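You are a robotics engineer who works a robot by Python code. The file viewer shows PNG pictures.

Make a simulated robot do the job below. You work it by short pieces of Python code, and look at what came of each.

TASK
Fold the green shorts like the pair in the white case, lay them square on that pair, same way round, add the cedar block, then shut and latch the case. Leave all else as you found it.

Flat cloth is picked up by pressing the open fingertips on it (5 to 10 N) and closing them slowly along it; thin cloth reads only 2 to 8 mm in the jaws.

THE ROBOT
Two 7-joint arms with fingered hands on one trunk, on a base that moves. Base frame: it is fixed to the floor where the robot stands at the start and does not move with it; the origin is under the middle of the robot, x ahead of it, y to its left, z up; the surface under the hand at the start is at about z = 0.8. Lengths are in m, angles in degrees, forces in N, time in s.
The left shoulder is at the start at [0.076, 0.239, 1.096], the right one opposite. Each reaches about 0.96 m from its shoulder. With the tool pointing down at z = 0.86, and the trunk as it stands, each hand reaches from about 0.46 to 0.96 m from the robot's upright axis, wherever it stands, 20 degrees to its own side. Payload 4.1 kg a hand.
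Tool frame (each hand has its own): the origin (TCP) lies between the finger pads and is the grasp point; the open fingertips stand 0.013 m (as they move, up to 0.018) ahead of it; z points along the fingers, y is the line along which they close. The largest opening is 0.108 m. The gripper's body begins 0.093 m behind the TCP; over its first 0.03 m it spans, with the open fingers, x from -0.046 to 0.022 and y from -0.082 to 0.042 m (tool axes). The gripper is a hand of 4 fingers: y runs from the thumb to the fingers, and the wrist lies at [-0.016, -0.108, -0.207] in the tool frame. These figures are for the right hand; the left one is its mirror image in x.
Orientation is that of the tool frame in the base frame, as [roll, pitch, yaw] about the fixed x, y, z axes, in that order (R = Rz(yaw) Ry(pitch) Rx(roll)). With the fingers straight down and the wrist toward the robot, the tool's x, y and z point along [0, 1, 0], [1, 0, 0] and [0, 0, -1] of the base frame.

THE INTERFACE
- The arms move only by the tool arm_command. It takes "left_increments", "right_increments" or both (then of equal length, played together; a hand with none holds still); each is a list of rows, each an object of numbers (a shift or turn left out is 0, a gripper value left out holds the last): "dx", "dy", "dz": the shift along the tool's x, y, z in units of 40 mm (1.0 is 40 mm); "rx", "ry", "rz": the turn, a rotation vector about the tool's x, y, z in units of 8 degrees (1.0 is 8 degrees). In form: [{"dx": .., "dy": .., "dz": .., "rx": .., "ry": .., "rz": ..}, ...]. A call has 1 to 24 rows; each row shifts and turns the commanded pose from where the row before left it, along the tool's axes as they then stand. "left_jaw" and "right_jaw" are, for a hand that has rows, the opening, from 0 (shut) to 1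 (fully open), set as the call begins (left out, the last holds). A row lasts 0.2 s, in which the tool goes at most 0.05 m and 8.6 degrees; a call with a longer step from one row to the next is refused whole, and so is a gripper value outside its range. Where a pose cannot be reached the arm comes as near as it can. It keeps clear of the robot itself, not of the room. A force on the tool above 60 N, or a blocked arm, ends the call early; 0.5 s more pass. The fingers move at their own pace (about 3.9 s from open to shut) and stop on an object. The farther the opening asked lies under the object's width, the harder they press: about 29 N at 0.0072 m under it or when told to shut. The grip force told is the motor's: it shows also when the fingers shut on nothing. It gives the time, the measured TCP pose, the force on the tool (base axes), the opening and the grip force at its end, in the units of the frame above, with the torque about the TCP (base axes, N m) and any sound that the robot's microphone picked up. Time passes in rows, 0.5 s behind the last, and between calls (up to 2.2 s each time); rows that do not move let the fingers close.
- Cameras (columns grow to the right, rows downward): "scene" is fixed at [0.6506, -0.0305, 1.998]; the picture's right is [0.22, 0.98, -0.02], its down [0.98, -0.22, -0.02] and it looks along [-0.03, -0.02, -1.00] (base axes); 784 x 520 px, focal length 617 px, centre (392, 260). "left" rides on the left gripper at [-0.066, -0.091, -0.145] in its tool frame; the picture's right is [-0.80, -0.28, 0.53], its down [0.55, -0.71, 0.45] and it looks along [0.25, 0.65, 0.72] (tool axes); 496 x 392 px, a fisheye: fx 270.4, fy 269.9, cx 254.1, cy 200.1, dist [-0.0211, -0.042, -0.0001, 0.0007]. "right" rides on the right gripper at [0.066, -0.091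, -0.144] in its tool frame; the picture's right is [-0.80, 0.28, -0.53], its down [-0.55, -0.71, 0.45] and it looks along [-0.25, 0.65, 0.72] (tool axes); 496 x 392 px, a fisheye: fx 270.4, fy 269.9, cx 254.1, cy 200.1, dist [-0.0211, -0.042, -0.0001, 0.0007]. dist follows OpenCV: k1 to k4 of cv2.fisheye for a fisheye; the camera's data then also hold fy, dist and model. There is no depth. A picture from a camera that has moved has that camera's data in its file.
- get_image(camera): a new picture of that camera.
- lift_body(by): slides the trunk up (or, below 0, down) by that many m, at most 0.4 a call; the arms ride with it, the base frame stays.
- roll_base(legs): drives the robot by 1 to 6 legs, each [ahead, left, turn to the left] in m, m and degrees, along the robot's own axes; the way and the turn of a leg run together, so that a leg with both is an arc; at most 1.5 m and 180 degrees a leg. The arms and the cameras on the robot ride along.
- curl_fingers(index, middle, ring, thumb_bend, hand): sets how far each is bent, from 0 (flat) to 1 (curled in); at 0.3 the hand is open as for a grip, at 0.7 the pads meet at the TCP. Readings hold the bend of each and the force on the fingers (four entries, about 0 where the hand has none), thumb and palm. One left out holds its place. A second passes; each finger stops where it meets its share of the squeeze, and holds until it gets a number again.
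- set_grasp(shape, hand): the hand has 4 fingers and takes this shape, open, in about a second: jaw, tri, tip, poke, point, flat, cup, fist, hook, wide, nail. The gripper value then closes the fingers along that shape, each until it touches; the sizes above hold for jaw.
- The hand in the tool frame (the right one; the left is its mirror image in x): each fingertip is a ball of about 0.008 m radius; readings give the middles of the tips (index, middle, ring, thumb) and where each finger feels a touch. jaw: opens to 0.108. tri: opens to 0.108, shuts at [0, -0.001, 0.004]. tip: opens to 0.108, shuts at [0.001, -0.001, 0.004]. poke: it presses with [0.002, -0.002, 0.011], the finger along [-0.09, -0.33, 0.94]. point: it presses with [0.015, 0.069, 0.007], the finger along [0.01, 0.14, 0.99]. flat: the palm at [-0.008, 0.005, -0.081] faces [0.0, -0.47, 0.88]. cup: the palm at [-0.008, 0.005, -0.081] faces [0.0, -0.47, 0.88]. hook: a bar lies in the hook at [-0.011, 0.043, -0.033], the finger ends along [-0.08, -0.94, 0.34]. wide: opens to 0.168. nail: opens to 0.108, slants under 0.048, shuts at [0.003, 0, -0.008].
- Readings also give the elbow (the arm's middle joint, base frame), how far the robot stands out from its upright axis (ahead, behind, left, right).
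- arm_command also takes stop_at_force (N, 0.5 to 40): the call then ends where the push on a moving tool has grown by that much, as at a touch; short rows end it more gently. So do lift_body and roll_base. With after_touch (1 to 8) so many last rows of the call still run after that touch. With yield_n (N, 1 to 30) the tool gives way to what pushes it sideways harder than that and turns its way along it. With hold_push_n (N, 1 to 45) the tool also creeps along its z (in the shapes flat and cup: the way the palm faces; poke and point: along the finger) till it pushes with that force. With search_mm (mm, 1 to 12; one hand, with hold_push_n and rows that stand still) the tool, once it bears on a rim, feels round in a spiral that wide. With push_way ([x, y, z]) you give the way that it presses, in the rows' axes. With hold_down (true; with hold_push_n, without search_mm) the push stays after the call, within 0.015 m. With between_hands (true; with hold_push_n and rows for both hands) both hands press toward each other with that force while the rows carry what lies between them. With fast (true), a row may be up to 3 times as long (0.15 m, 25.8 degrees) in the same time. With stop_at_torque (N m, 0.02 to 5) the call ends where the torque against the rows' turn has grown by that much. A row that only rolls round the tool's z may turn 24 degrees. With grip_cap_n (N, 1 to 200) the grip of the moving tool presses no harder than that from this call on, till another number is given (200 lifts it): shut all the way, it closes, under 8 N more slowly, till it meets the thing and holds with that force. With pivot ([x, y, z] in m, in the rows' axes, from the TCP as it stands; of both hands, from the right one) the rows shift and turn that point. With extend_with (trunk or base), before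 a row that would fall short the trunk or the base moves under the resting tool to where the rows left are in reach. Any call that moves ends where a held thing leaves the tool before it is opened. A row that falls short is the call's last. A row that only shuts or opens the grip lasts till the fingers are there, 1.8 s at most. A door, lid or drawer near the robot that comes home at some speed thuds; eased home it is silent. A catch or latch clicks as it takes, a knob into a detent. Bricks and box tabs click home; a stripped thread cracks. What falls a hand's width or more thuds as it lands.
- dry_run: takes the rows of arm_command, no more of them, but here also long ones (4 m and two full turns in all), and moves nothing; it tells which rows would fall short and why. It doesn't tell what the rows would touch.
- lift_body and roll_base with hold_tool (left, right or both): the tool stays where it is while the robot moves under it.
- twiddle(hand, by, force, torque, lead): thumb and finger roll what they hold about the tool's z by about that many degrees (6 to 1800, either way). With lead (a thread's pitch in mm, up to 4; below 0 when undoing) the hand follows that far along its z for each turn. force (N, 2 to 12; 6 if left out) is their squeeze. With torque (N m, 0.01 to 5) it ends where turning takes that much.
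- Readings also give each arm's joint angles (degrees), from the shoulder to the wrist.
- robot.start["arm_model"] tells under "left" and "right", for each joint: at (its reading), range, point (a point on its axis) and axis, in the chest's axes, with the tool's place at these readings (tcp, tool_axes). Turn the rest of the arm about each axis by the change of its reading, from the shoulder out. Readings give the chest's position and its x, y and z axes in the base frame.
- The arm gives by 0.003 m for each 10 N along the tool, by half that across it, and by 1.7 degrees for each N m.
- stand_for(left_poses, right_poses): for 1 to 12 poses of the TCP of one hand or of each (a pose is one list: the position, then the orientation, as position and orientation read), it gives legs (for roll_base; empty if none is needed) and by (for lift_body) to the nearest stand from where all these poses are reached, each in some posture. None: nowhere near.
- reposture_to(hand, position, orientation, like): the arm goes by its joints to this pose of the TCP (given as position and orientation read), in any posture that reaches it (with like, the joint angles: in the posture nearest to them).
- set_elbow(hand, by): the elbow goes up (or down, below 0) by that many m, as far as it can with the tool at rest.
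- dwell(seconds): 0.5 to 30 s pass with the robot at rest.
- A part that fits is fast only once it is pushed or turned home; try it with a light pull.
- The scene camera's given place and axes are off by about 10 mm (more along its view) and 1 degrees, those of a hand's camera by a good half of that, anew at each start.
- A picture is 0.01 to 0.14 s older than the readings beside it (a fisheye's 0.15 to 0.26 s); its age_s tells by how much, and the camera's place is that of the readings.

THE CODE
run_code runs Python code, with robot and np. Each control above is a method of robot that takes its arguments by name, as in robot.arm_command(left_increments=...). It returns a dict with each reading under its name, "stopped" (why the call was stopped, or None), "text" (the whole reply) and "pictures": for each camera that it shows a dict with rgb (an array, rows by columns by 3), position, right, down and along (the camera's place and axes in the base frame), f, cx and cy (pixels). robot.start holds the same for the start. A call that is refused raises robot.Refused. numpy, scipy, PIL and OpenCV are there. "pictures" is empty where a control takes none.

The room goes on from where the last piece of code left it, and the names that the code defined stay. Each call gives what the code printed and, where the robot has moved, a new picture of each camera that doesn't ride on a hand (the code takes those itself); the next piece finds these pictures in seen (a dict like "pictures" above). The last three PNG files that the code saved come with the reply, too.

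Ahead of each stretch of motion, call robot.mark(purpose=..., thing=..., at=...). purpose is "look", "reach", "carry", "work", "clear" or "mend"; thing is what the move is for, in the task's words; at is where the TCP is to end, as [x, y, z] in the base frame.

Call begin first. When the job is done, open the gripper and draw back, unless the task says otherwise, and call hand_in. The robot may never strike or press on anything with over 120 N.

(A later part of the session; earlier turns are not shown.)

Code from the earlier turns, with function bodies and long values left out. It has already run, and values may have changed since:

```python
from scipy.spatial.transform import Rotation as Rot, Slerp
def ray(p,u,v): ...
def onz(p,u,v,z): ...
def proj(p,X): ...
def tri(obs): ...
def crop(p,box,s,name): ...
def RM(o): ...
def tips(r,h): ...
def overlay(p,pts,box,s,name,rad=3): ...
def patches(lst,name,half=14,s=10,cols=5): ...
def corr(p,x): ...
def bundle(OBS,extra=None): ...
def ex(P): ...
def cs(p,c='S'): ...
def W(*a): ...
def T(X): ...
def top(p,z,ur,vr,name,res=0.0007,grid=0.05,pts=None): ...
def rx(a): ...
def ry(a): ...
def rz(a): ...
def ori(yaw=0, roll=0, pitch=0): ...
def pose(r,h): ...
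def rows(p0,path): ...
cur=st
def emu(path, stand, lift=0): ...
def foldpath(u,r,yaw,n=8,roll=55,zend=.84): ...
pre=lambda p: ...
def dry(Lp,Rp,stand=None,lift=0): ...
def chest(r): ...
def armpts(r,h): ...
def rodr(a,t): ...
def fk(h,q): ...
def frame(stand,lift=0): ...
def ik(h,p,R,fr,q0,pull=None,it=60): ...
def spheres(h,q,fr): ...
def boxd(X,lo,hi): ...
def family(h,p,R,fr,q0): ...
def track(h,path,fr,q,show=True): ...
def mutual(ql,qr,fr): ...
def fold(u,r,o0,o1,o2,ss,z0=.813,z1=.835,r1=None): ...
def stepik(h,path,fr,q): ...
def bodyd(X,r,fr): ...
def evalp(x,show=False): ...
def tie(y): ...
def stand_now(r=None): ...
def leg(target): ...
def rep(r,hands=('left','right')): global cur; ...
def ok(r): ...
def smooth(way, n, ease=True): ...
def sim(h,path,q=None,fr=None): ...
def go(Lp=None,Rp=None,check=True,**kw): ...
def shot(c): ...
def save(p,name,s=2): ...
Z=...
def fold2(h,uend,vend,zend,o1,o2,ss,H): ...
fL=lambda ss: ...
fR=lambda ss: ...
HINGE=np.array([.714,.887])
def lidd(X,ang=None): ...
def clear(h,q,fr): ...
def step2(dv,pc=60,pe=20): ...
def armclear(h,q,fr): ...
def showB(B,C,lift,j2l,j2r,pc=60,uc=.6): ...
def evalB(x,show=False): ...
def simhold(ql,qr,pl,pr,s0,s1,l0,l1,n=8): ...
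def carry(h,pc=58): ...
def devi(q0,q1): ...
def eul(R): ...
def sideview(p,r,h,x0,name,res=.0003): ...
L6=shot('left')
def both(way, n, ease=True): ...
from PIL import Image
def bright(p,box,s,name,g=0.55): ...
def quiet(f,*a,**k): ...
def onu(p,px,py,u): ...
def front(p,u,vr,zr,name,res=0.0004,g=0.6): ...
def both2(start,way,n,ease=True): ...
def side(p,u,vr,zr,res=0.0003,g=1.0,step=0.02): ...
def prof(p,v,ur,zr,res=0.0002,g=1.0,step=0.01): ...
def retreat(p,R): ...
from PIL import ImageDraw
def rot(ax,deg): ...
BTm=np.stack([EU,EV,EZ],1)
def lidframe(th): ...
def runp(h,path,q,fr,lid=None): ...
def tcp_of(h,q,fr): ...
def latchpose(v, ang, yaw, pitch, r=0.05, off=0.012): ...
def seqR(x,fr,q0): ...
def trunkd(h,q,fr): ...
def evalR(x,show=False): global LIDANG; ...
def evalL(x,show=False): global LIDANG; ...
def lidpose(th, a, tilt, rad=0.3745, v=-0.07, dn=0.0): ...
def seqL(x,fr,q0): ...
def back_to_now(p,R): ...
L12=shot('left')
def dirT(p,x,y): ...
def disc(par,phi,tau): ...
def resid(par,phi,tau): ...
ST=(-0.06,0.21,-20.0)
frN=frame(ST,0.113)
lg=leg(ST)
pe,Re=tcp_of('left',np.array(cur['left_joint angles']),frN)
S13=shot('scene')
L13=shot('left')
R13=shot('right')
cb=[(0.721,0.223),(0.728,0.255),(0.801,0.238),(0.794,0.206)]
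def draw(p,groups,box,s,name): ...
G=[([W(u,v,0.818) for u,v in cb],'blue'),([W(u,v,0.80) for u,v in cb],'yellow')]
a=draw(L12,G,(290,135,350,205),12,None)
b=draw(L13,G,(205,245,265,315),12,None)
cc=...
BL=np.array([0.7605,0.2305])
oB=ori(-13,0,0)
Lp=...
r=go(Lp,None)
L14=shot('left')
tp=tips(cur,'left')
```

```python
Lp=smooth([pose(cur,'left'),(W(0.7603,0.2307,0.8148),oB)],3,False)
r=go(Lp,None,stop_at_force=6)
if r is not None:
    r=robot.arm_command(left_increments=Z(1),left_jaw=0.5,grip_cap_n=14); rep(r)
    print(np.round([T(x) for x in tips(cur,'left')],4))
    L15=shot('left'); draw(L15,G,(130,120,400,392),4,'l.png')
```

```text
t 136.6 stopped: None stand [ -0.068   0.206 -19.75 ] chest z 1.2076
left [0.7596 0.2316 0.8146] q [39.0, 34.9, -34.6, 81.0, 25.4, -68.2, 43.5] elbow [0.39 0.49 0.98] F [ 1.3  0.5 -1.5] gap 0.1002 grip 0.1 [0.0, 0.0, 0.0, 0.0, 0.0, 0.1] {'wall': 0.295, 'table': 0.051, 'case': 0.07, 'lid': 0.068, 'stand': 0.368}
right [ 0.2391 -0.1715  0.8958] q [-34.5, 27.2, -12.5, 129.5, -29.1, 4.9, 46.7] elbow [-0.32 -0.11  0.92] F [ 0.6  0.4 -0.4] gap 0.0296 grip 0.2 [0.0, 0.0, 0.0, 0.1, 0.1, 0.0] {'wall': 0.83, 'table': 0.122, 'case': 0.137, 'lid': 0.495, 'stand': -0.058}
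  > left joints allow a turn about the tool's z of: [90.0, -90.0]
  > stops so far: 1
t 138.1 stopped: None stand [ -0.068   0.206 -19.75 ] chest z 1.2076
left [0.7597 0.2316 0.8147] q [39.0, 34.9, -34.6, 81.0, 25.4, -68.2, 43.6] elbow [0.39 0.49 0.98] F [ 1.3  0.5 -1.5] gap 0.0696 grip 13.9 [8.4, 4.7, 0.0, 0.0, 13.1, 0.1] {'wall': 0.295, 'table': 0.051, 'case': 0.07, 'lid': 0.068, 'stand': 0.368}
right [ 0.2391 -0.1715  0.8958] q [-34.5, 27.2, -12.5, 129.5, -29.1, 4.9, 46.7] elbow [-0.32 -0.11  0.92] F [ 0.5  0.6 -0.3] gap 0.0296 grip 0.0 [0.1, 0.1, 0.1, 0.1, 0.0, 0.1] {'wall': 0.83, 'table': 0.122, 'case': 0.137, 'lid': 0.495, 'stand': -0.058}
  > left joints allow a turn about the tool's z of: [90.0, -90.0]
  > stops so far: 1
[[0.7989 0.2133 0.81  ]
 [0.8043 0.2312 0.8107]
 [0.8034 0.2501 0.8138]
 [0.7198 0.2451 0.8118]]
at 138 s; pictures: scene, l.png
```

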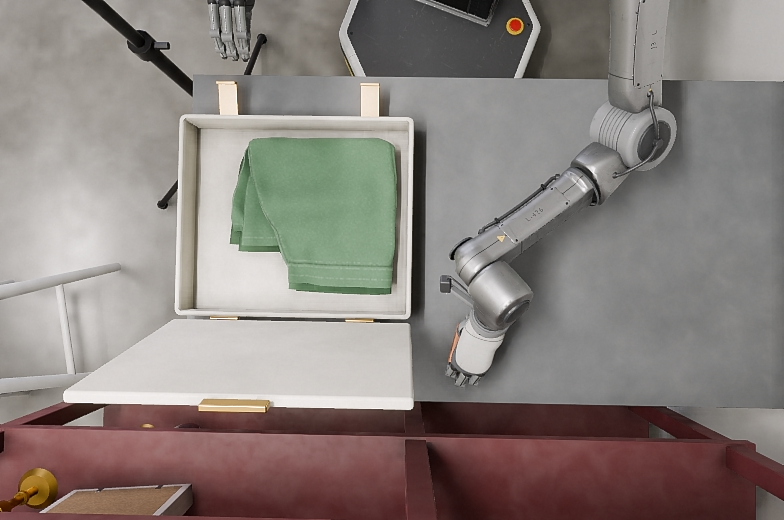

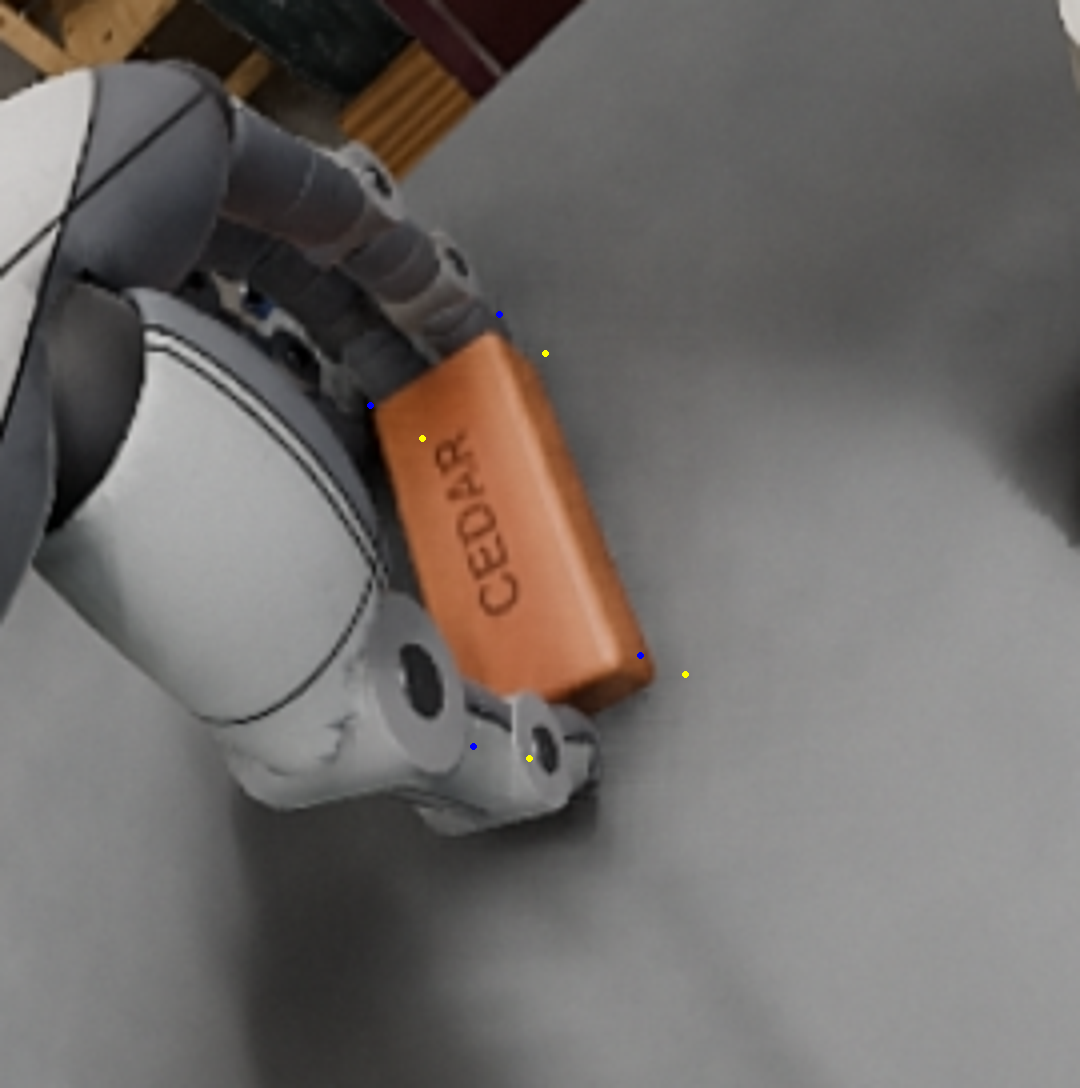

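```python
def handpts(h,gap):
    s=1 if h=='left' else -1; g=gap/2+0.008; P_=[]
    for x in (-0.019,0.0,0.02,0.039):
        P_+=[(x,g+0.008,0.008),(x,g-0.006,0.012),(x,g*0.8+0.028,-0.02),(x*1.15,g*0.4+0.052,-0.05),(x*1.2,0.058,-0.075)]
    for x in (-0.009,0.018):
        P_+=[(x,-g-0.008,0.008),(x,-g+0.006,0.012),(x,-g*0.8-0.026,-0.02),(x,-g*0.4-0.048,-0.05),(x,-0.06,-0.09)]
    for x in (-0.025,0.051):
        for y,z in ((0.042,-0.07),(-0.03,-0.07),(0.03,-0.11),(-0.06,-0.11),(-0.0,-0.14),(-0.08,-0.14)): P_.append((x,y,z))
    for dx in (-0.015,0.015):
        for dy in (-0.015,0.015):
            for dz in (-0.015,0.015): P_.append((-0.066+dx,-0.091+dy,-0.145+dz))
    P_=np.array(P_); P_[:,0]*=s; return P_
WALLS=[((0.35,-0.286,0.8),(0.36,0.135,0.887)),((0.703,-0.286,0.8),(0.714,0.135,0.887)),((0.35,-0.286,0.8),(0.714,-0.275,0.887)),((0.35,0.125,0.8),(0.714,0.135,0.887))]
def hclear(h,p,R,gap,ang=100.5):
    X=(p+handpts(h,gap)@R.T)@BTm
    return dict(wall=round(float(min(boxd(X,a,b).min() for a,b in WALLS)),3),lid=round(float(np.min(lidd(X,ang))),3),cloth=round(float(min(boxd(X,(0.378,-0.1,0.8),(0.668,0.105,0.855)).min(),boxd(X,(0.378,-0.21,0.8),(0.592,0.1,0.865)).min())),3),zmin=round(float(X[:,2].min()),3))
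PB=np.array([0.635,-0.18]); oP=ori(-75,0,0)
Lp=smooth([pose(cur,'left'),(W(0.755,0.234,0.858),ori(-14,0,0)),(W(0.69,0.212,0.92),ori(-22,0,0)),(W(0.63,0.09,0.937),ori(-42,0,0)),(W(0.625,-0.08,0.932),ori(-66,0,0)),(W(0.633,-0.168,0.893),ori(-74,0,0)),(W(*PB,0.838),oP)],22)
qs=sim('left',Lp)
for (p,R),q in zip(Lp,qs): print(np.round(T(p),3),hclear('left',p,R,0.07),np.round(q))
print(hclear('left',W(*PB,0.8225),oP,0.088), ik('left',W(*PB,0.8225),oP,chest(cur),qs[-1]))
print(dry(Lp+[(W(*PB,0.82),oP)],None))
```

```text
sim left end q [ 74.  -3. -48.  27.  67. -49. -21.] elbow [0.38 0.16 1.11] err 0.0002 {'wall': 0.262, 'table': 0.062, 'case': -0.018, 'lid': 0.029, 'stand': 0.156}
[0.759 0.233 0.83 ] {'wall': 0.082, 'lid': 0.07, 'cloth': 0.125, 'zmin': 0.817} [ 40.  36. -34.  82.  27. -69.  43.]
[0.757 0.234 0.847] {'wall': 0.088, 'lid': 0.074, 'cloth': 0.138, 'zmin': 0.835} [ 40.  36. -34.  84.  27. -71.  43.]
[0.753 0.234 0.864] {'wall': 0.095, 'lid': 0.071, 'cloth': 0.137, 'zmin': 0.852} [ 40.  37. -33.  87.  29. -73.  42.]
[0.74  0.23  0.884] {'wall': 0.087, 'lid': 0.062, 'cloth': 0.132, 'zmin': 0.872} [ 40.  39. -32.  91.  30. -76.  42.]
[0.718 0.223 0.904] {'wall': 0.067, 'lid': 0.049, 'cloth': 0.124, 'zmin': 0.892} [ 40.  40. -32.  97.  31. -79.  42.]
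[0.694 0.214 0.918] {'wall': 0.052, 'lid': 0.032, 'cloth': 0.107, 'zmin': 0.906} [ 39.  40. -32. 102.  32. -82.  42.]
[0.675 0.2   0.925] {'wall': 0.04, 'lid': 0.015, 'cloth': 0.091, 'zmin': 0.913} [ 39.  41. -32. 106.  34. -83.  41.]
[0.657 0.173 0.931] {'wall': 0.032, 'lid': 0.014, 'cloth': 0.073, 'zmin': 0.919} [ 40.  39. -33. 107.  35. -84.  39.]
[0.642 0.137 0.935] {'wall': 0.036, 'lid': 0.007, 'cloth': 0.068, 'zmin': 0.923} [ 43.  37. -35. 107.  36. -84.  38.]
[0.632 0.1   0.937] {'wall': 0.038, 'lid': 0.018, 'cloth': 0.063, 'zmin': 0.925} [ 45.  34. -38. 106.  37. -83.  35.]
[0.627 0.066 0.937] {'wall': 0.043, 'lid': 0.025, 'cloth': 0.06, 'zmin': 0.925} [ 48.  32. -39. 103.  39. -81.  32.]
[0.624 0.031 0.936] {'wall': 0.045, 'lid': 0.03, 'cloth': 0.059, 'zmin': 0.924} [ 51.  29. -41.  99.  41. -79.  28.]
[ 0.623 -0.005  0.935] {'wall': 0.045, 'lid': 0.033, 'cloth': 0.058, 'zmin': 0.923} [ 54.  26. -43.  93.  43. -76.  24.]
[ 0.623 -0.04   0.934] {'wall': 0.044, 'lid': 0.035, 'cloth': 0.057, 'zmin': 0.922} [ 57.  23. -44.  87.  46. -73.  19.]
[ 0.625 -0.073  0.932] {'wall': 0.043, 'lid': 0.037, 'cloth': 0.056, 'zmin': 0.92} [ 60.  19. -45.  80.  49. -70.  13.]
[ 0.627 -0.104  0.928] {'wall': 0.039, 'lid': 0.036, 'cloth': 0.053, 'zmin': 0.916} [ 64.  16. -46.  73.  52. -67.   9.]
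[ 0.629 -0.135  0.917] {'wall': 0.03, 'lid': 0.033, 'cloth': 0.044, 'zmin': 0.905} [ 67.  11. -47.  64.  54. -64.   3.]
[ 0.632 -0.158  0.904] {'wall': 0.021, 'lid': 0.03, 'cloth': 0.033, 'zmin': 0.892} [ 69.   7. -48.  54.  57. -60.  -2.]
[ 0.633 -0.17   0.89 ] {'wall': 0.018, 'lid': 0.028, 'cloth': 0.025, 'zmin': 0.878} [ 71.   4. -48.  47.  60. -57.  -8.]
[ 0.634 -0.176  0.873] {'wall': 0.015, 'lid': 0.024, 'cloth': 0.02, 'zmin': 0.861} [ 72.   2. -48.  41.  62. -55. -11.]
[ 0.635 -0.179  0.854] {'wall': 0.014, 'lid': 0.021, 'cloth': 0.02, 'zmin': 0.842} [ 73.  -1. -49.  35.  64. -52. -15.]
[ 0.635 -0.18   0.838] {'wall': 0.007, 'lid': 0.018, 'cloth': 0.017, 'zmin': 0.826} [ 74.  -3. -48.  27.  67. -49. -21.]
{'wall': 0.006, 'lid': 0.02, 'cloth': 0.01, 'zmin': 0.81} (array([ 78.6062,  -3.6601, -68.4314,  21.0081,  90.3142, -42.892 ,
       -24.0308]), np.float64(0.0013912487061588125))
{'every': ''}
at 138 s; pictures: scene
```

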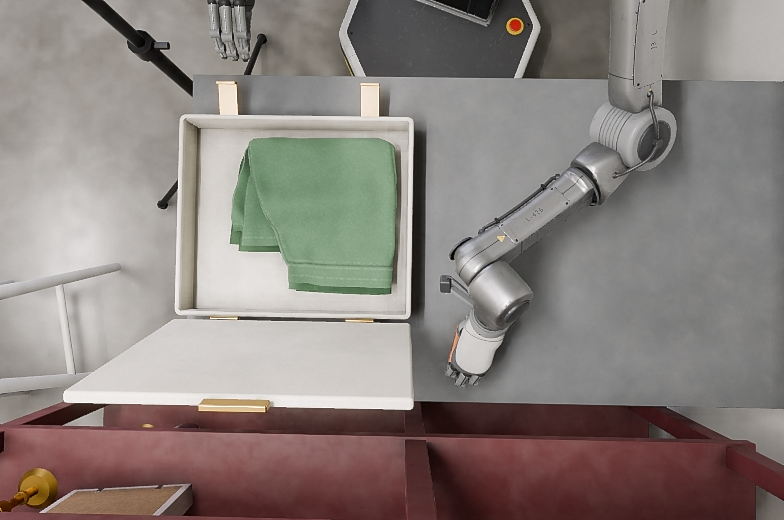

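```python
PB=np.array([0.630,-0.176]); oP=ori(-71,0,4)
Lp=smooth([pose(cur,'left'),(W(0.752,0.236,0.858),ori(-14,0,0)),(W(0.675,0.222,0.92),ori(-22,0,0)),(W(0.603,0.10,0.937),ori(-40,0,1)),(W(0.607,-0.07,0.932),ori(-62,0,3)),(W(0.626,-0.163,0.893),ori(-70,0,4)),(W(*PB,0.838),oP)],22)
qs=sim('left',Lp)
for (p,R),q in list(zip(Lp,qs))[3:]: print(np.round(T(p),3),hclear('left',p,R,0.07),np.round(q))
print(hclear('left',W(*PB,0.826),oP,0.086), ik('left',W(*PB,0.824),oP,chest(cur),qs[-1]))
```

```text
sim left end q [ 66.   3. -50.  47.  56. -49.  -5.] elbow [0.4  0.22 1.06] err 0.0002 {'wall': 0.246, 'table': 0.062, 'case': -0.017, 'lid': 0.035, 'stand': 0.152}
[0.734 0.234 0.884] {'wall': 0.086, 'lid': 0.065, 'cloth': 0.135, 'zmin': 0.872} [ 39.  39. -32.  93.  30. -76.  42.]
[0.71  0.229 0.903] {'wall': 0.069, 'lid': 0.054, 'cloth': 0.123, 'zmin': 0.891} [ 38.  41. -31.  99.  31. -80.  43.]
[0.683 0.224 0.917] {'wall': 0.058, 'lid': 0.042, 'cloth': 0.109, 'zmin': 0.905} [ 37.  42. -31. 105.  32. -83.  43.]
[0.66  0.214 0.924] {'wall': 0.05, 'lid': 0.034, 'cloth': 0.097, 'zmin': 0.912} [ 36.  42. -31. 110.  33. -84.  42.]
[0.637 0.189 0.93 ] {'wall': 0.037, 'lid': 0.038, 'cloth': 0.08, 'zmin': 0.918} [ 37.  41. -32. 113.  34. -85.  42.]
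[0.618 0.153 0.934] {'wall': 0.036, 'lid': 0.035, 'cloth': 0.069, 'zmin': 0.922} [ 39.  38. -35. 114.  34. -86.  41.]
[0.606 0.114 0.937] {'wall': 0.037, 'lid': 0.045, 'cloth': 0.066, 'zmin': 0.924} [ 42.  35. -37. 113.  34. -85.  40.]
[0.601 0.081 0.937] {'wall': 0.038, 'lid': 0.051, 'cloth': 0.059, 'zmin': 0.924} [ 44.  33. -39. 110.  35. -83.  37.]
[0.599 0.044 0.936] {'wall': 0.051, 'lid': 0.054, 'cloth': 0.058, 'zmin': 0.923} [ 47.  30. -41. 106.  36. -81.  34.]
[0.599 0.007 0.935] {'wall': 0.059, 'lid': 0.056, 'cloth': 0.057, 'zmin': 0.922} [ 50.  27. -43. 101.  38. -78.  30.]
[ 0.601 -0.03   0.934] {'wall': 0.058, 'lid': 0.056, 'cloth': 0.055, 'zmin': 0.92} [ 53.  24. -44.  95.  40. -74.  26.]
[ 0.606 -0.064  0.932] {'wall': 0.055, 'lid': 0.054, 'cloth': 0.054, 'zmin': 0.919} [ 56.  21. -45.  89.  43. -71.  21.]
[ 0.612 -0.096  0.928] {'wall': 0.049, 'lid': 0.049, 'cloth': 0.049, 'zmin': 0.914} [ 59.  18. -46.  81.  45. -67.  17.]
[ 0.619 -0.128  0.918] {'wall': 0.038, 'lid': 0.043, 'cloth': 0.038, 'zmin': 0.903} [ 62.  14. -48.  73.  47. -63.  12.]
[ 0.624 -0.152  0.904] {'wall': 0.027, 'lid': 0.037, 'cloth': 0.027, 'zmin': 0.89} [ 64.  10. -48.  65.  50. -59.   7.]
[ 0.626 -0.164  0.891] {'wall': 0.023, 'lid': 0.033, 'cloth': 0.017, 'zmin': 0.876} [ 66.   8. -49.  59.  52. -56.   3.]
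[ 0.628 -0.171  0.874] {'wall': 0.021, 'lid': 0.029, 'cloth': 0.011, 'zmin': 0.859} [ 66.   6. -49.  54.  53. -53.   0.]
[ 0.629 -0.175  0.855] {'wall': 0.017, 'lid': 0.024, 'cloth': 0.01, 'zmin': 0.84} [ 66.   4. -50.  50.  55. -51.  -2.]
[ 0.63  -0.176  0.838] {'wall': 0.011, 'lid': 0.021, 'cloth': 0.009, 'zmin': 0.823} [ 66.   3. -50.  47.  56. -49.  -5.]
{'wall': 0.008, 'lid': 0.02, 'cloth': 0.006, 'zmin': 0.811} (array([ 65.8739,   2.0548, -50.514 ,  43.9822,  56.3151, -46.8607,
        -6.123 ]), np.float64(1.3532318594495028e-05))
at 138 s; pictures: none, as the robot has not moved
```

```python
robot.mark(purpose='carry',thing='cedar block',at=[float(x) for x in W(*PB,0.825)])
r=go(Lp,None)
L16=shot('left'); S16=shot('scene'); save(L16,'l.png')
top(S16,0.86,(0.50,0.76),(-0.32,0.0),'t.png',res=0.0003,grid=0.02)
print(np.round([T(x) for x in tips(cur,'left')],4))
```

```text
t 143.0 stopped: None stand [ -0.068   0.206 -19.75 ] chest z 1.2082
left [ 0.6306 -0.1778  0.8373] q [65.8, 2.7, -49.6, 47.2, 53.5, -49.4, -3.7] elbow [0.4  0.22 1.06] F [1.4 0.  4.8] gap 0.0696 grip 14.0 [8.0, 5.2, 0.0, 0.0, 15.1, 0.0] {'wall': 0.397, 'table': 0.073, 'case': -0.015, 'lid': 0.038, 'stand': 0.191}
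right [ 0.2383 -0.1721  0.8958] q [-34.6, 27.1, -12.6, 129.5, -29.2, 5.0, 46.6] elbow [-0.32 -0.11  0.92] F [ 0.6  0.3 -0.2] gap 0.0296 grip 0.1 [0.0, 0.0, 0.0, 0.0, 0.0, 0.0] {'wall': 0.831, 'table': 0.122, 'case': 0.138, 'lid': 0.496, 'stand': -0.058}
  > left joints allow a turn about the tool's z of: [10.0, -70.0]
  > stops so far: 1
[[ 0.636  -0.2209  0.8354]
 [ 0.6537 -0.2162  0.8356]
 [ 0.6696 -0.2044  0.84  ]
 [ 0.621  -0.1371  0.8316]]
at 143 s; pictures: scene, l.png, t.png
```

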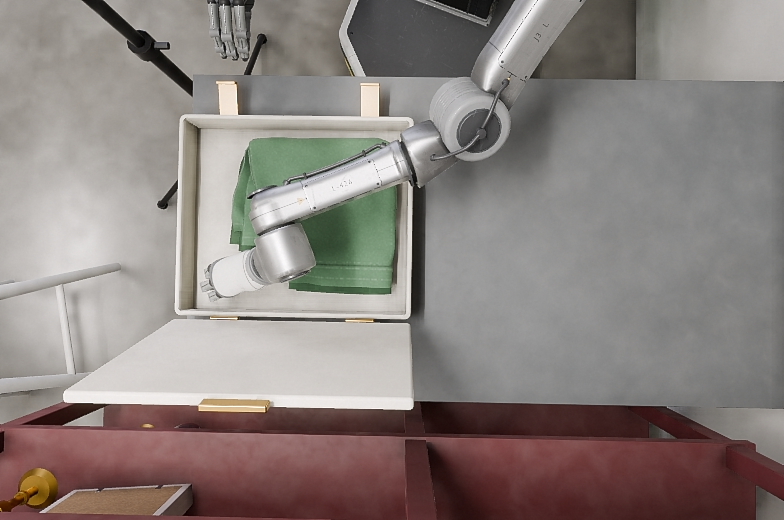

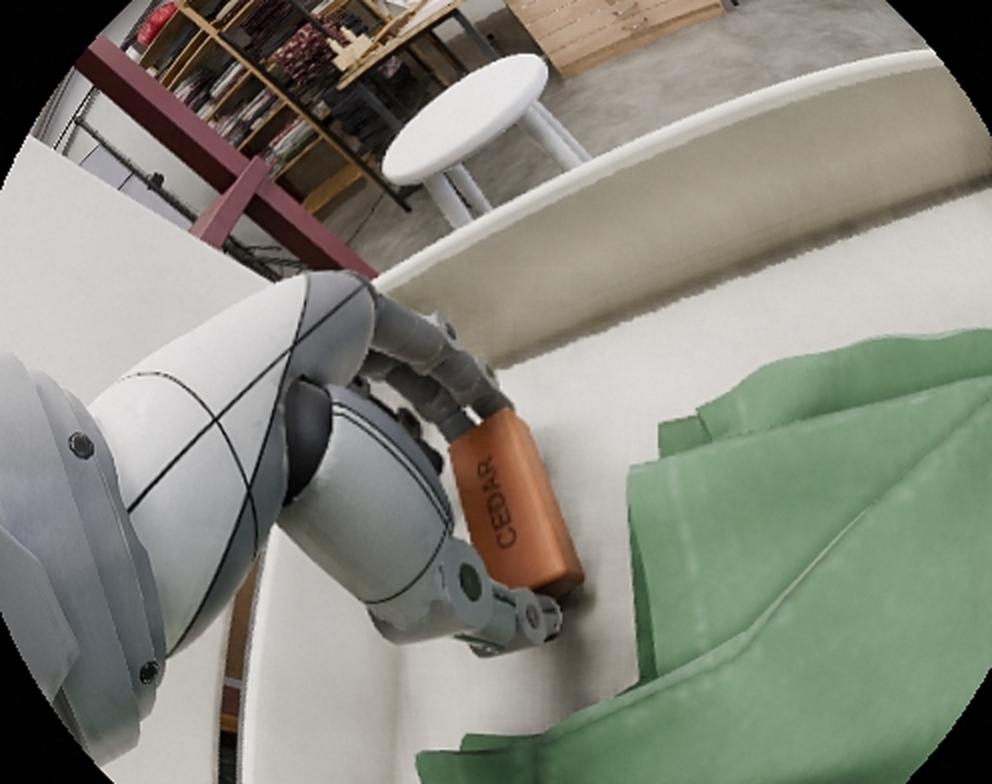

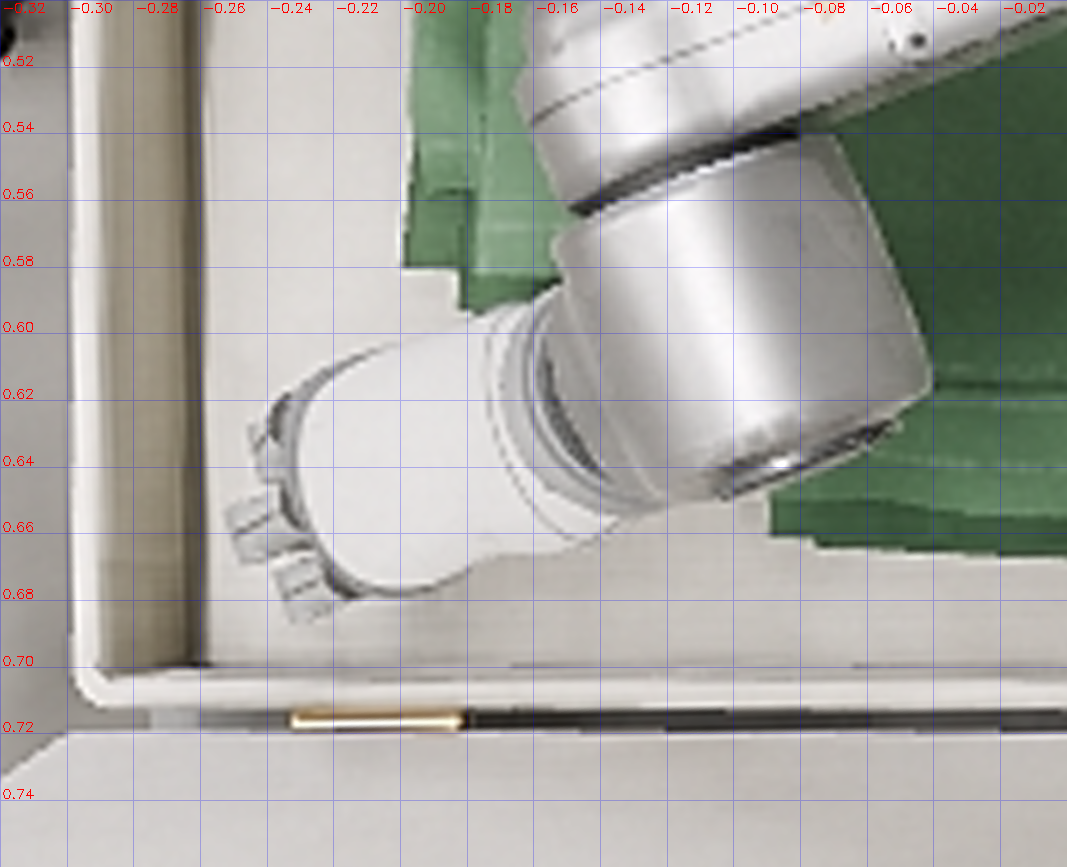

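```python
p0,R0_=pose(cur,'left')
Lp=[(p0+np.array([0,0,-d]),R0_) for d in (0.005,0.009,0.012,0.0145,0.017,0.019)]
r=go(Lp,None,stop_at_force=6)
L17=shot('left'); draw(L17,[],(130,120,400,392),4,'l.png');
```

```text
t 144.0 stopped: stopped in row 3 (left hand): the force on the tool changed by as much as was asked; the commanded pose now lies on the row's line, as far along as the tool got stand [ -0.068   0.206 -19.75 ] chest z 1.2079
left [ 0.6317 -0.1786  0.8373] q [66.1, 2.4, -49.5, 46.4, 53.6, -49.5, -4.0] elbow [0.4  0.21 1.06] F [0.8 1.1 2.4] gap 0.0702 grip 14.1 [7.7, 5.2, 0.0, 0.0, 13.2, 0.0] {'wall': 0.397, 'table': 0.073, 'case': -0.015, 'lid': 0.037, 'stand': 0.191}
right [ 0.2388 -0.1721  0.8955] q [-34.5, 27.1, -12.6, 129.5, -29.1, 4.9, 46.6] elbow [-0.32 -0.11  0.92] F [ 0.8  0.4 -0.2] gap 0.0296 grip 0.1 [0.0, 0.0, 0.0, 0.1, 0.0, 0.0] {'wall': 0.831, 'table': 0.121, 'case': 0.138, 'lid': 0.495, 'stand': -0.058}
  > left joints allow a turn about the tool's z of: [10.0, -70.0]
  > stops so far: 1
  > stopped in row 3 (left hand): the force on the tool changed by as much as was asked; the commanded pose now lies on the row's line, as far along as the tool got
at 144 s; pictures: scene, l.png
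```

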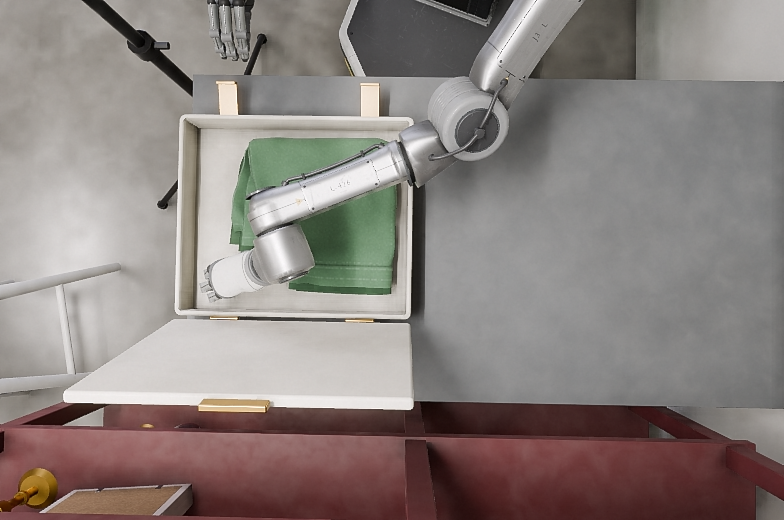

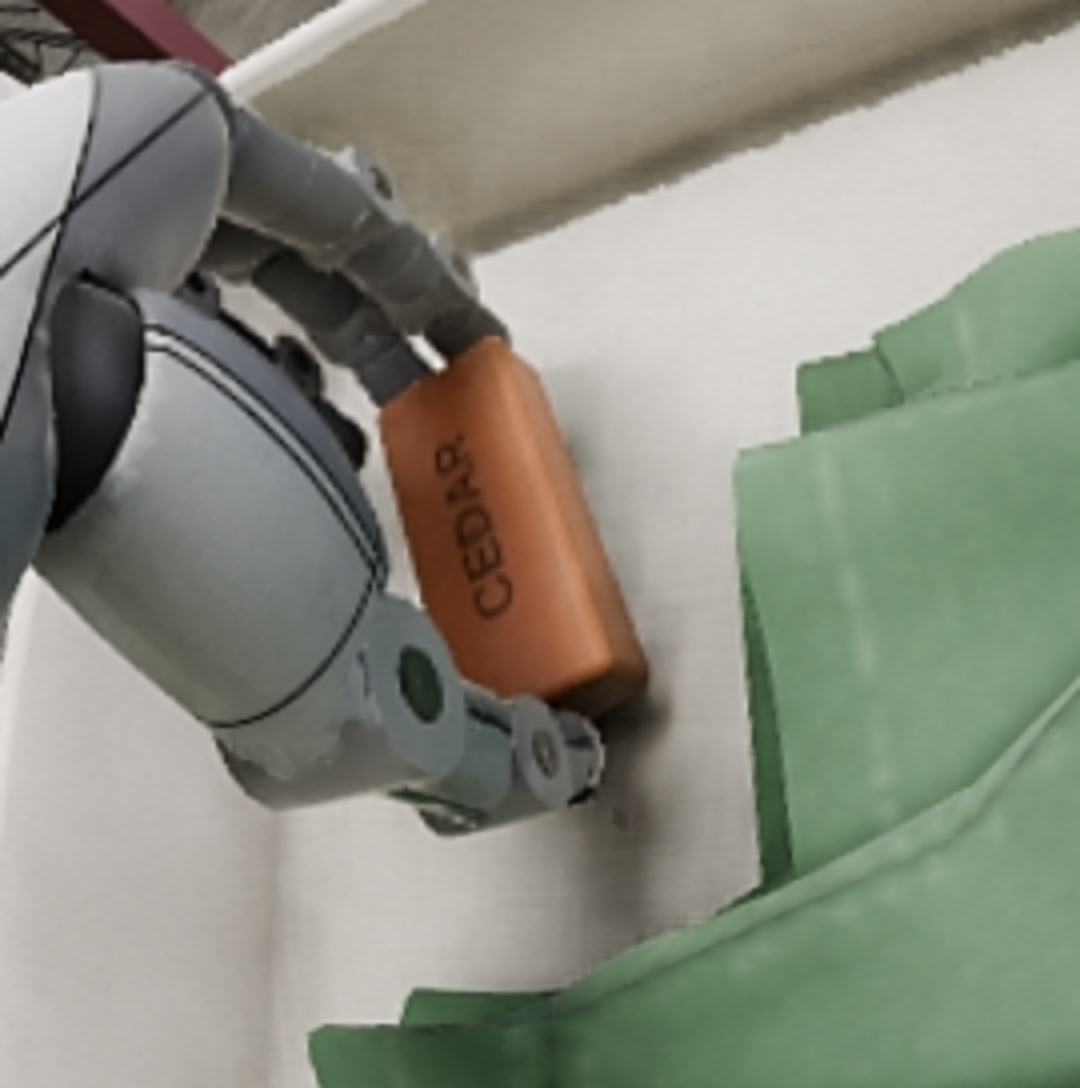

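```python
p0,R0_=pose(cur,'left')
up1=smooth([(p0,R0_),(p0+W(-0.002,0.001,0.03),R0_),(p0+W(-0.008,0.012,0.085),ori(-69,0,6))],5)
A0,T0=48,14
g=lidpose(100.5,A0,T0,rad=0.373)
er,en=lidframe(100.5)
appr=W(*(er*np.cos(np.radians(35))+np.array([0,1,0])*np.sin(np.radians(35))))
pre=(g[0]+0.045*appr,g[1])
print(T(g[0]),T(pre[0]),np.round(BTm.T@g[1],2))
def slerp(Ra,Rb,f): return Slerp([0,1],Rot.from_matrix([Ra,Rb]))(f).as_matrix()
Ra=up1[-1][1]
up2=smooth([up1[-1],(W(0.625,-0.11,1.08),slerp(Ra,g[1],0.35)),(W(0.665,-0.06,1.24),slerp(Ra,g[1],0.75)),(W(0.735,-0.04,1.305),slerp(Ra,g[1],0.95)),pre],16)
qs=sim('left',list(up1)+list(up2)+[g])
for (p,R),q in zip(list(up1)+list(up2)+[g],qs): print(np.round(T(p),3),hclear('left',p,R,0.06),np.round(q),np.round(spheres('left',q,chest(cur))[0][4],2))
```

```text
[ 0.7918 -0.0656  1.2559] [ 0.7985 -0.0398  1.2922] [[-0.14  0.98  0.12]
 [ 0.67  0.18 -0.72]
 [-0.73 -0.02 -0.68]]
sim left end q [ 80.  15. -18.  61.  25. -75.  82.] elbow [0.45 0.26 1.18] err 0.0001 {'wall': 0.397, 'table': 0.082, 'case': -0.006, 'lid': 0.011, 'stand': 0.131}
[ 0.631 -0.178  0.85 ] {'wall': 0.017, 'lid': 0.023, 'cloth': 0.011, 'zmin': 0.836} [ 67.   3. -49.  47.  54. -50.  -4.] [0.4  0.21 1.07]
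[ 0.63  -0.177  0.869] {'wall': 0.019, 'lid': 0.028, 'cloth': 0.014, 'zmin': 0.855} [ 67.   4. -49.  51.  53. -53.  -2.] [0.4  0.22 1.07]
[ 0.628 -0.175  0.891] {'wall': 0.023, 'lid': 0.034, 'cloth': 0.019, 'zmin': 0.877} [ 66.   6. -48.  56.  52. -55.   2.] [0.41 0.23 1.07]
[ 0.625 -0.17   0.91 ] {'wall': 0.032, 'lid': 0.039, 'cloth': 0.034, 'zmin': 0.895} [ 66.   8. -47.  61.  50. -57.   5.] [0.41 0.24 1.07]
[ 0.624 -0.167  0.922] {'wall': 0.041, 'lid': 0.042, 'cloth': 0.044, 'zmin': 0.907} [ 65.   9. -46.  64.  50. -58.   6.] [0.42 0.25 1.07]
[ 0.623 -0.16   0.938] {'wall': 0.053, 'lid': 0.044, 'cloth': 0.059, 'zmin': 0.922} [ 64.  10. -45.  68.  48. -60.  11.] [0.42 0.26 1.07]
[ 0.622 -0.153  0.959] {'wall': 0.07, 'lid': 0.045, 'cloth': 0.079, 'zmin': 0.942} [ 64.  12. -44.  72.  46. -62.  16.] [0.42 0.27 1.06]
[ 0.621 -0.143  0.984] {'wall': 0.092, 'lid': 0.046, 'cloth': 0.104, 'zmin': 0.966} [ 63.  13. -41.  77.  44. -65.  22.] [0.43 0.28 1.06]
[ 0.622 -0.132  1.014] {'wall': 0.119, 'lid': 0.048, 'cloth': 0.131, 'zmin': 0.994} [ 62.  15. -39.  81.  42. -68.  28.] [0.43 0.29 1.06]
[ 0.623 -0.121  1.047] {'wall': 0.149, 'lid': 0.049, 'cloth': 0.162, 'zmin': 1.025} [ 62.  16. -36.  85.  40. -71.  35.] [0.43 0.3  1.06]
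[ 0.625 -0.109  1.082] {'wall': 0.181, 'lid': 0.05, 'cloth': 0.196, 'zmin': 1.06} [ 63.  16. -33.  89.  39. -75.  42.] [0.44 0.3  1.07]
[ 0.629 -0.097  1.121] {'wall': 0.216, 'lid': 0.052, 'cloth': 0.233, 'zmin': 1.097} [ 63.  17. -30.  91.  37. -79.  50.] [0.44 0.3  1.08]
[ 0.637 -0.083  1.161] {'wall': 0.253, 'lid': 0.051, 'cloth': 0.273, 'zmin': 1.137} [ 65.  17. -27.  93.  35. -83.  58.] [0.45 0.3  1.09]
[ 0.648 -0.071  1.2  ] {'wall': 0.288, 'lid': 0.049, 'cloth': 0.312, 'zmin': 1.175} [ 67.  17. -24.  93.  33. -86.  64.] [0.45 0.3  1.1 ]
[ 0.662 -0.061  1.234] {'wall': 0.319, 'lid': 0.045, 'cloth': 0.347, 'zmin': 1.206} [ 70.  17. -21.  91.  31. -89.  70.] [0.45 0.29 1.12]
[ 0.682 -0.054  1.266] {'wall': 0.348, 'lid': 0.041, 'cloth': 0.382, 'zmin': 1.235} [ 73.  17. -19.  88.  30. -90.  75.] [0.46 0.28 1.14]
[ 0.708 -0.047  1.294] {'wall': 0.374, 'lid': 0.031, 'cloth': 0.412, 'zmin': 1.26} [ 77.  17. -17.  82.  29. -90.  78.] [0.46 0.28 1.17]
[ 0.734 -0.04   1.305] {'wall': 0.386, 'lid': 0.027, 'cloth': 0.425, 'zmin': 1.269} [ 79.  18. -16.  76.  28. -88.  81.] [0.46 0.28 1.18]
[ 0.758 -0.038  1.304] {'wall': 0.388, 'lid': 0.023, 'cloth': 0.43, 'zmin': 1.268} [ 80.  18. -16.  71.  28. -85.  80.] [0.46 0.27 1.19]
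[ 0.781 -0.039  1.299] {'wall': 0.387, 'lid': 0.023, 'cloth': 0.431, 'zmin': 1.262} [ 82.  18. -16.  65.  28. -81.  80.] [0.46 0.27 1.2 ]
[ 0.799 -0.04   1.292] {'wall': 0.385, 'lid': 0.029, 'cloth': 0.428, 'zmin': 1.255} [ 83.  18. -17.  60.  28. -78.  79.] [0.46 0.27 1.21]
[ 0.792 -0.066  1.256] {'wall': 0.348, 'lid': 0.019, 'cloth': 0.391, 'zmin': 1.219} [ 80.  15. -18.  61.  25. -75.  82.] [0.45 0.26 1.18]
at 144 s; pictures: none, as the robot has not moved
```

```python
o1=T(np.array(S13['position'])); d1=dirT(S13,200,514)
o2=T(np.array(L6['position'])); d2=np.array([0.795,-0.05,1.277])-o2
A_=np.array([[d1[0],-d2[0]],[d1[2],-d2[2]]]); t_=np.linalg.solve(A_,(o2-o1)[[0,2]]); print('top shelf front edge',np.round(o1+d1*t_[0],3))
def tabd(X,th):
    er,en=lidframe(th); Y=X-np.array([HINGE[0],0,HINGE[1]])
    return boxd(np.stack([Y@er,Y[:,1],Y@en],1),(0.36,-0.116,0.006),(0.386,-0.036,0.014))
def hclear2(p,R,gap,th=100.5):
    X=(p+handpts('left',gap)@R.T)@BTm
    d=hclear('left',p,R,gap,th); d['tab']=round(float(tabd(X,th).min()),3); d['umax']=round(float(X[:,0].max()),3); return d
up2=smooth([up1[-1],(W(0.622,-0.11,1.08),slerp(Ra,g[1],0.35)),(W(0.66,-0.06,1.245),slerp(Ra,g[1],0.75)),(W(0.735,-0.038,1.312),slerp(Ra,g[1],0.95)),pre],17)
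for p,R in list(up2)[8:]+[g]: print(np.round(T(p),3),hclear2(p,R,0.045))
```

```text
top shelf front edge [ 0.896 -0.094  1.315]
[ 0.638 -0.076  1.187] {'wall': 0.276, 'lid': 0.058, 'cloth': 0.3, 'zmin': 1.162, 'tab': 0.072, 'umax': 0.716}
[ 0.65  -0.066  1.222] {'wall': 0.308, 'lid': 0.056, 'cloth': 0.336, 'zmin': 1.194, 'tab': 0.065, 'umax': 0.724}
[ 0.664 -0.058  1.253] {'wall': 0.335, 'lid': 0.053, 'cloth': 0.368, 'zmin': 1.222, 'tab': 0.066, 'umax': 0.734}
[ 0.687 -0.051  1.283] {'wall': 0.364, 'lid': 0.05, 'cloth': 0.399, 'zmin': 1.251, 'tab': 0.057, 'umax': 0.752}
[ 0.714 -0.043  1.306] {'wall': 0.385, 'lid': 0.04, 'cloth': 0.422, 'zmin': 1.271, 'tab': 0.043, 'umax': 0.775}
[ 0.739 -0.037  1.312] {'wall': 0.392, 'lid': 0.034, 'cloth': 0.431, 'zmin': 1.276, 'tab': 0.032, 'umax': 0.8}
[ 0.762 -0.036  1.309] {'wall': 0.391, 'lid': 0.026, 'cloth': 0.433, 'zmin': 1.272, 'tab': 0.023, 'umax': 0.822}
[ 0.782 -0.038  1.301] {'wall': 0.388, 'lid': 0.022, 'cloth': 0.431, 'zmin': 1.264, 'tab': 0.017, 'umax': 0.842}
[ 0.799 -0.04   1.292] {'wall': 0.383, 'lid': 0.025, 'cloth': 0.428, 'zmin': 1.255, 'tab': 0.018, 'umax': 0.859}
[ 0.792 -0.066  1.256] {'wall': 0.346, 'lid': 0.012, 'cloth': 0.391, 'zmin': 1.219, 'tab': 0.018, 'umax': 0.852}
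at 144 s; pictures: none, as the robot has not moved
```

```python
robot.mark(purpose='clear',thing='cedar block',at=[float(x) for x in up1[-1][0]])
r=go([pose(cur,'left')]*3+list(up1),None,left_jaw=0.8)
L18=shot('left'); save(L18,'l0.png')
if r is not None and r['stopped'] is None and cur['left_finger_gap']>0.08:
    up2=smooth([pose(cur,'left'),(W(0.622,-0.11,1.08),slerp(Ra,g[1],0.35)),(W(0.66,-0.06,1.245),slerp(Ra,g[1],0.75)),(W(0.735,-0.038,1.312),slerp(Ra,g[1],0.95)),pre],17)
    robot.mark(purpose='reach',thing='lid of the white case',at=[float(x) for x in g[0]])
    r=go(up2,None,left_jaw=0.36)
    L19=shot('left'); S19=shot('scene'); R19=shot('right'); save(L19,'l.png'); save(R19,'r.png')
```

```text
t 147.4 stopped: None stand [ -0.068   0.206 -19.75 ] chest z 1.2081
left [ 0.6235 -0.1646  0.9207] q [64.1, 9.5, -45.8, 66.2, 48.5, -58.6, 6.7] elbow [0.42 0.26 1.06] F [ 1.3 -0.8 -1.7] gap 0.0868 grip 0.1 [0.1, 0.1, 0.0, 0.0, 0.0, 0.0] {'wall': 0.397, 'table': 0.156, 'case': 0.068, 'lid': 0.062, 'stand': 0.163}
right [ 0.2388 -0.1724  0.8955] q [-34.6, 27.1, -12.5, 129.5, -29.1, 5.0, 46.6] elbow [-0.32 -0.11  0.92] F [ 0.8  0.4 -0.2] gap 0.0296 grip 0.1 [0.0, 0.0, 0.1, 0.1, 0.0, 0.0] {'wall': 0.831, 'table': 0.122, 'case': 0.138, 'lid': 0.496, 'stand': -0.058}
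  > left joints allow a turn about the tool's z of: [40.0, -90.0]
  > stops so far: 1
t 151.3 stopped: None stand [ -0.068   0.206 -19.75 ] chest z 1.2072
left [ 0.7999 -0.0399  1.2922] q [82.7, 17.1, -16.0, 61.1, 26.6, -78.8, 79.5] elbow [0.46 0.27 1.2 ] F [ 0.2  1.3 -2.6] gap 0.0402 grip 0.0 [0.0, 0.0, 0.0, 0.0, 0.0, 0.0] {'wall': 0.399, 'table': 0.34, 'case': 0.272, 'lid': 0.052, 'stand': 0.232}
right [ 0.2386 -0.1722  0.8957] q [-34.7, 27.2, -12.5, 129.6, -29.1, 4.9, 46.7] elbow [-0.32 -0.11  0.92] F [ 0.6  0.6 -0.2] gap 0.0296 grip 0.1 [0.0, 0.0, 0.0, 0.0, 0.0, 0.0] {'wall': 0.831, 'table': 0.121, 'case': 0.138, 'lid': 0.496, 'stand': -0.058}
  > left joints allow a turn about the tool's z of: [90.0, -40.0]
  > stops so far: 1
at 151 s; pictures: scene, l0.png, l.png, r.png
```

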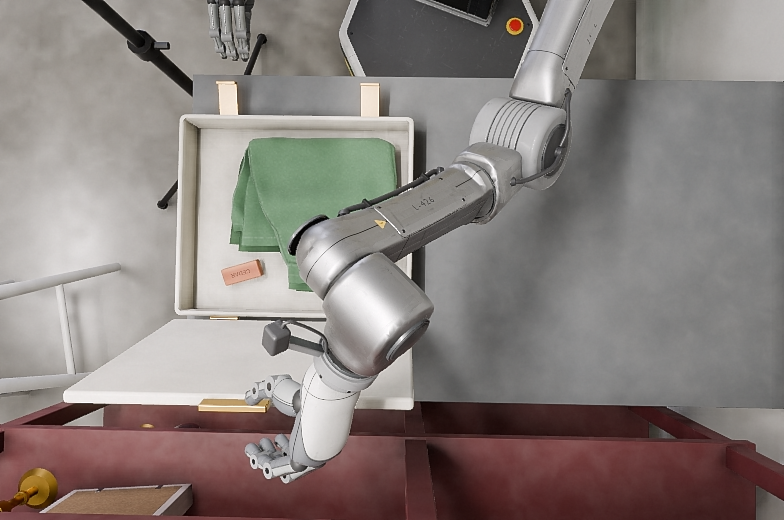

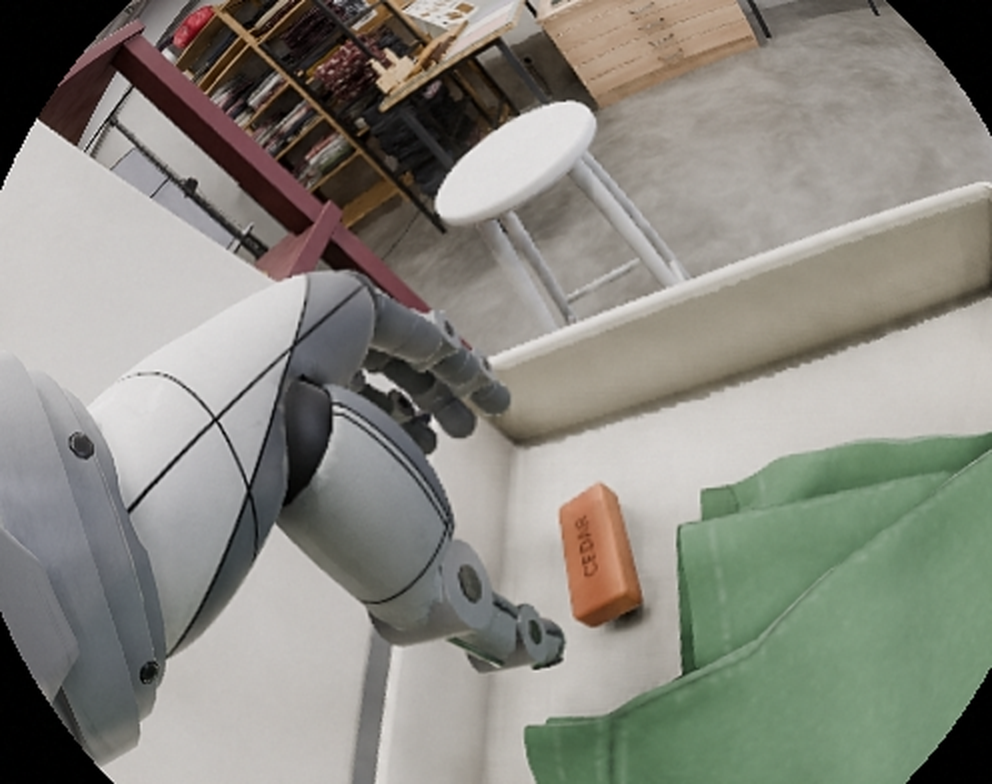

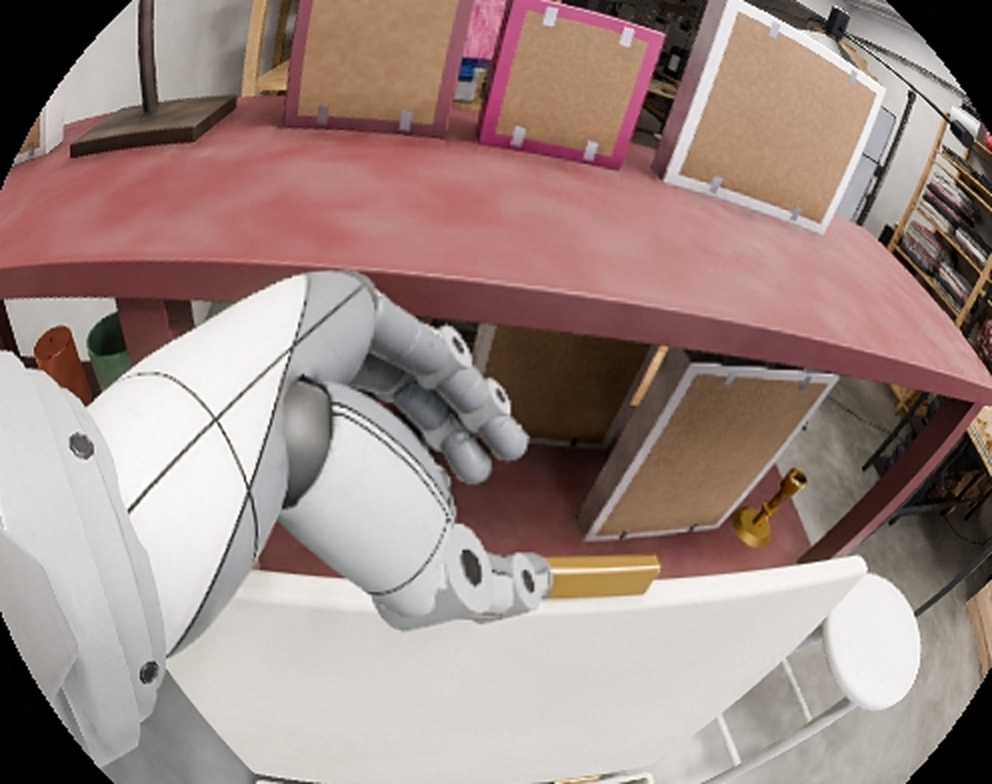

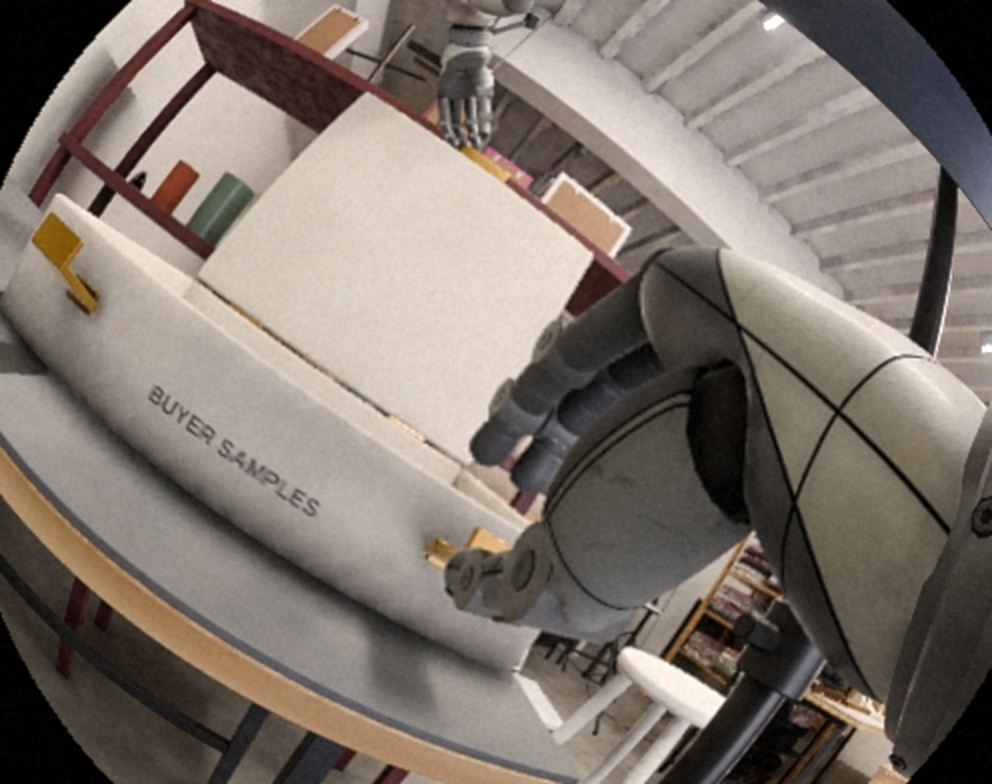

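```python
def lidpt(th,rad,v,nrm):
    er,en=lidframe(th); return W(*(np.array([HINGE[0],v,HINGE[1]])+rad*er+nrm*en))
tabc=[lidpt(100.5,r_,v_,n_) for r_ in (0.362,0.385) for v_ in (-0.116,-0.076) for n_ in (0.006,0.014)]
edge=[lidpt(100.5,0.362,v_,n_) for v_ in (-0.286,-0.2,-0.15,-0.1,-0.05,0.05) for n_ in (0,0.014)]
draw(L19,[(tabc,'red'),(edge,'blue')],(240,255,445,330),7,'l.png')
# hinge barrels, from two views
a=prof(L13,0.04,(0.68,0.75),(0.85,0.92),res=0.0001); b=prof(L12,0.04,(0.68,0.75),(0.85,0.92),res=0.0001)
Image.fromarray(np.hstack([a,b])).save('p.png')
a=prof(L12,0.135,(0.66,0.80),(0.84,0.98),res=0.0002); b=prof(L13,0.135,(0.66,0.80),(0.84,0.98),res=0.0002)
Image.fromarray(np.hstack([a,b])).save('q.png')
```

```text
at 151 s; pictures: l.png, p.png, q.png
```

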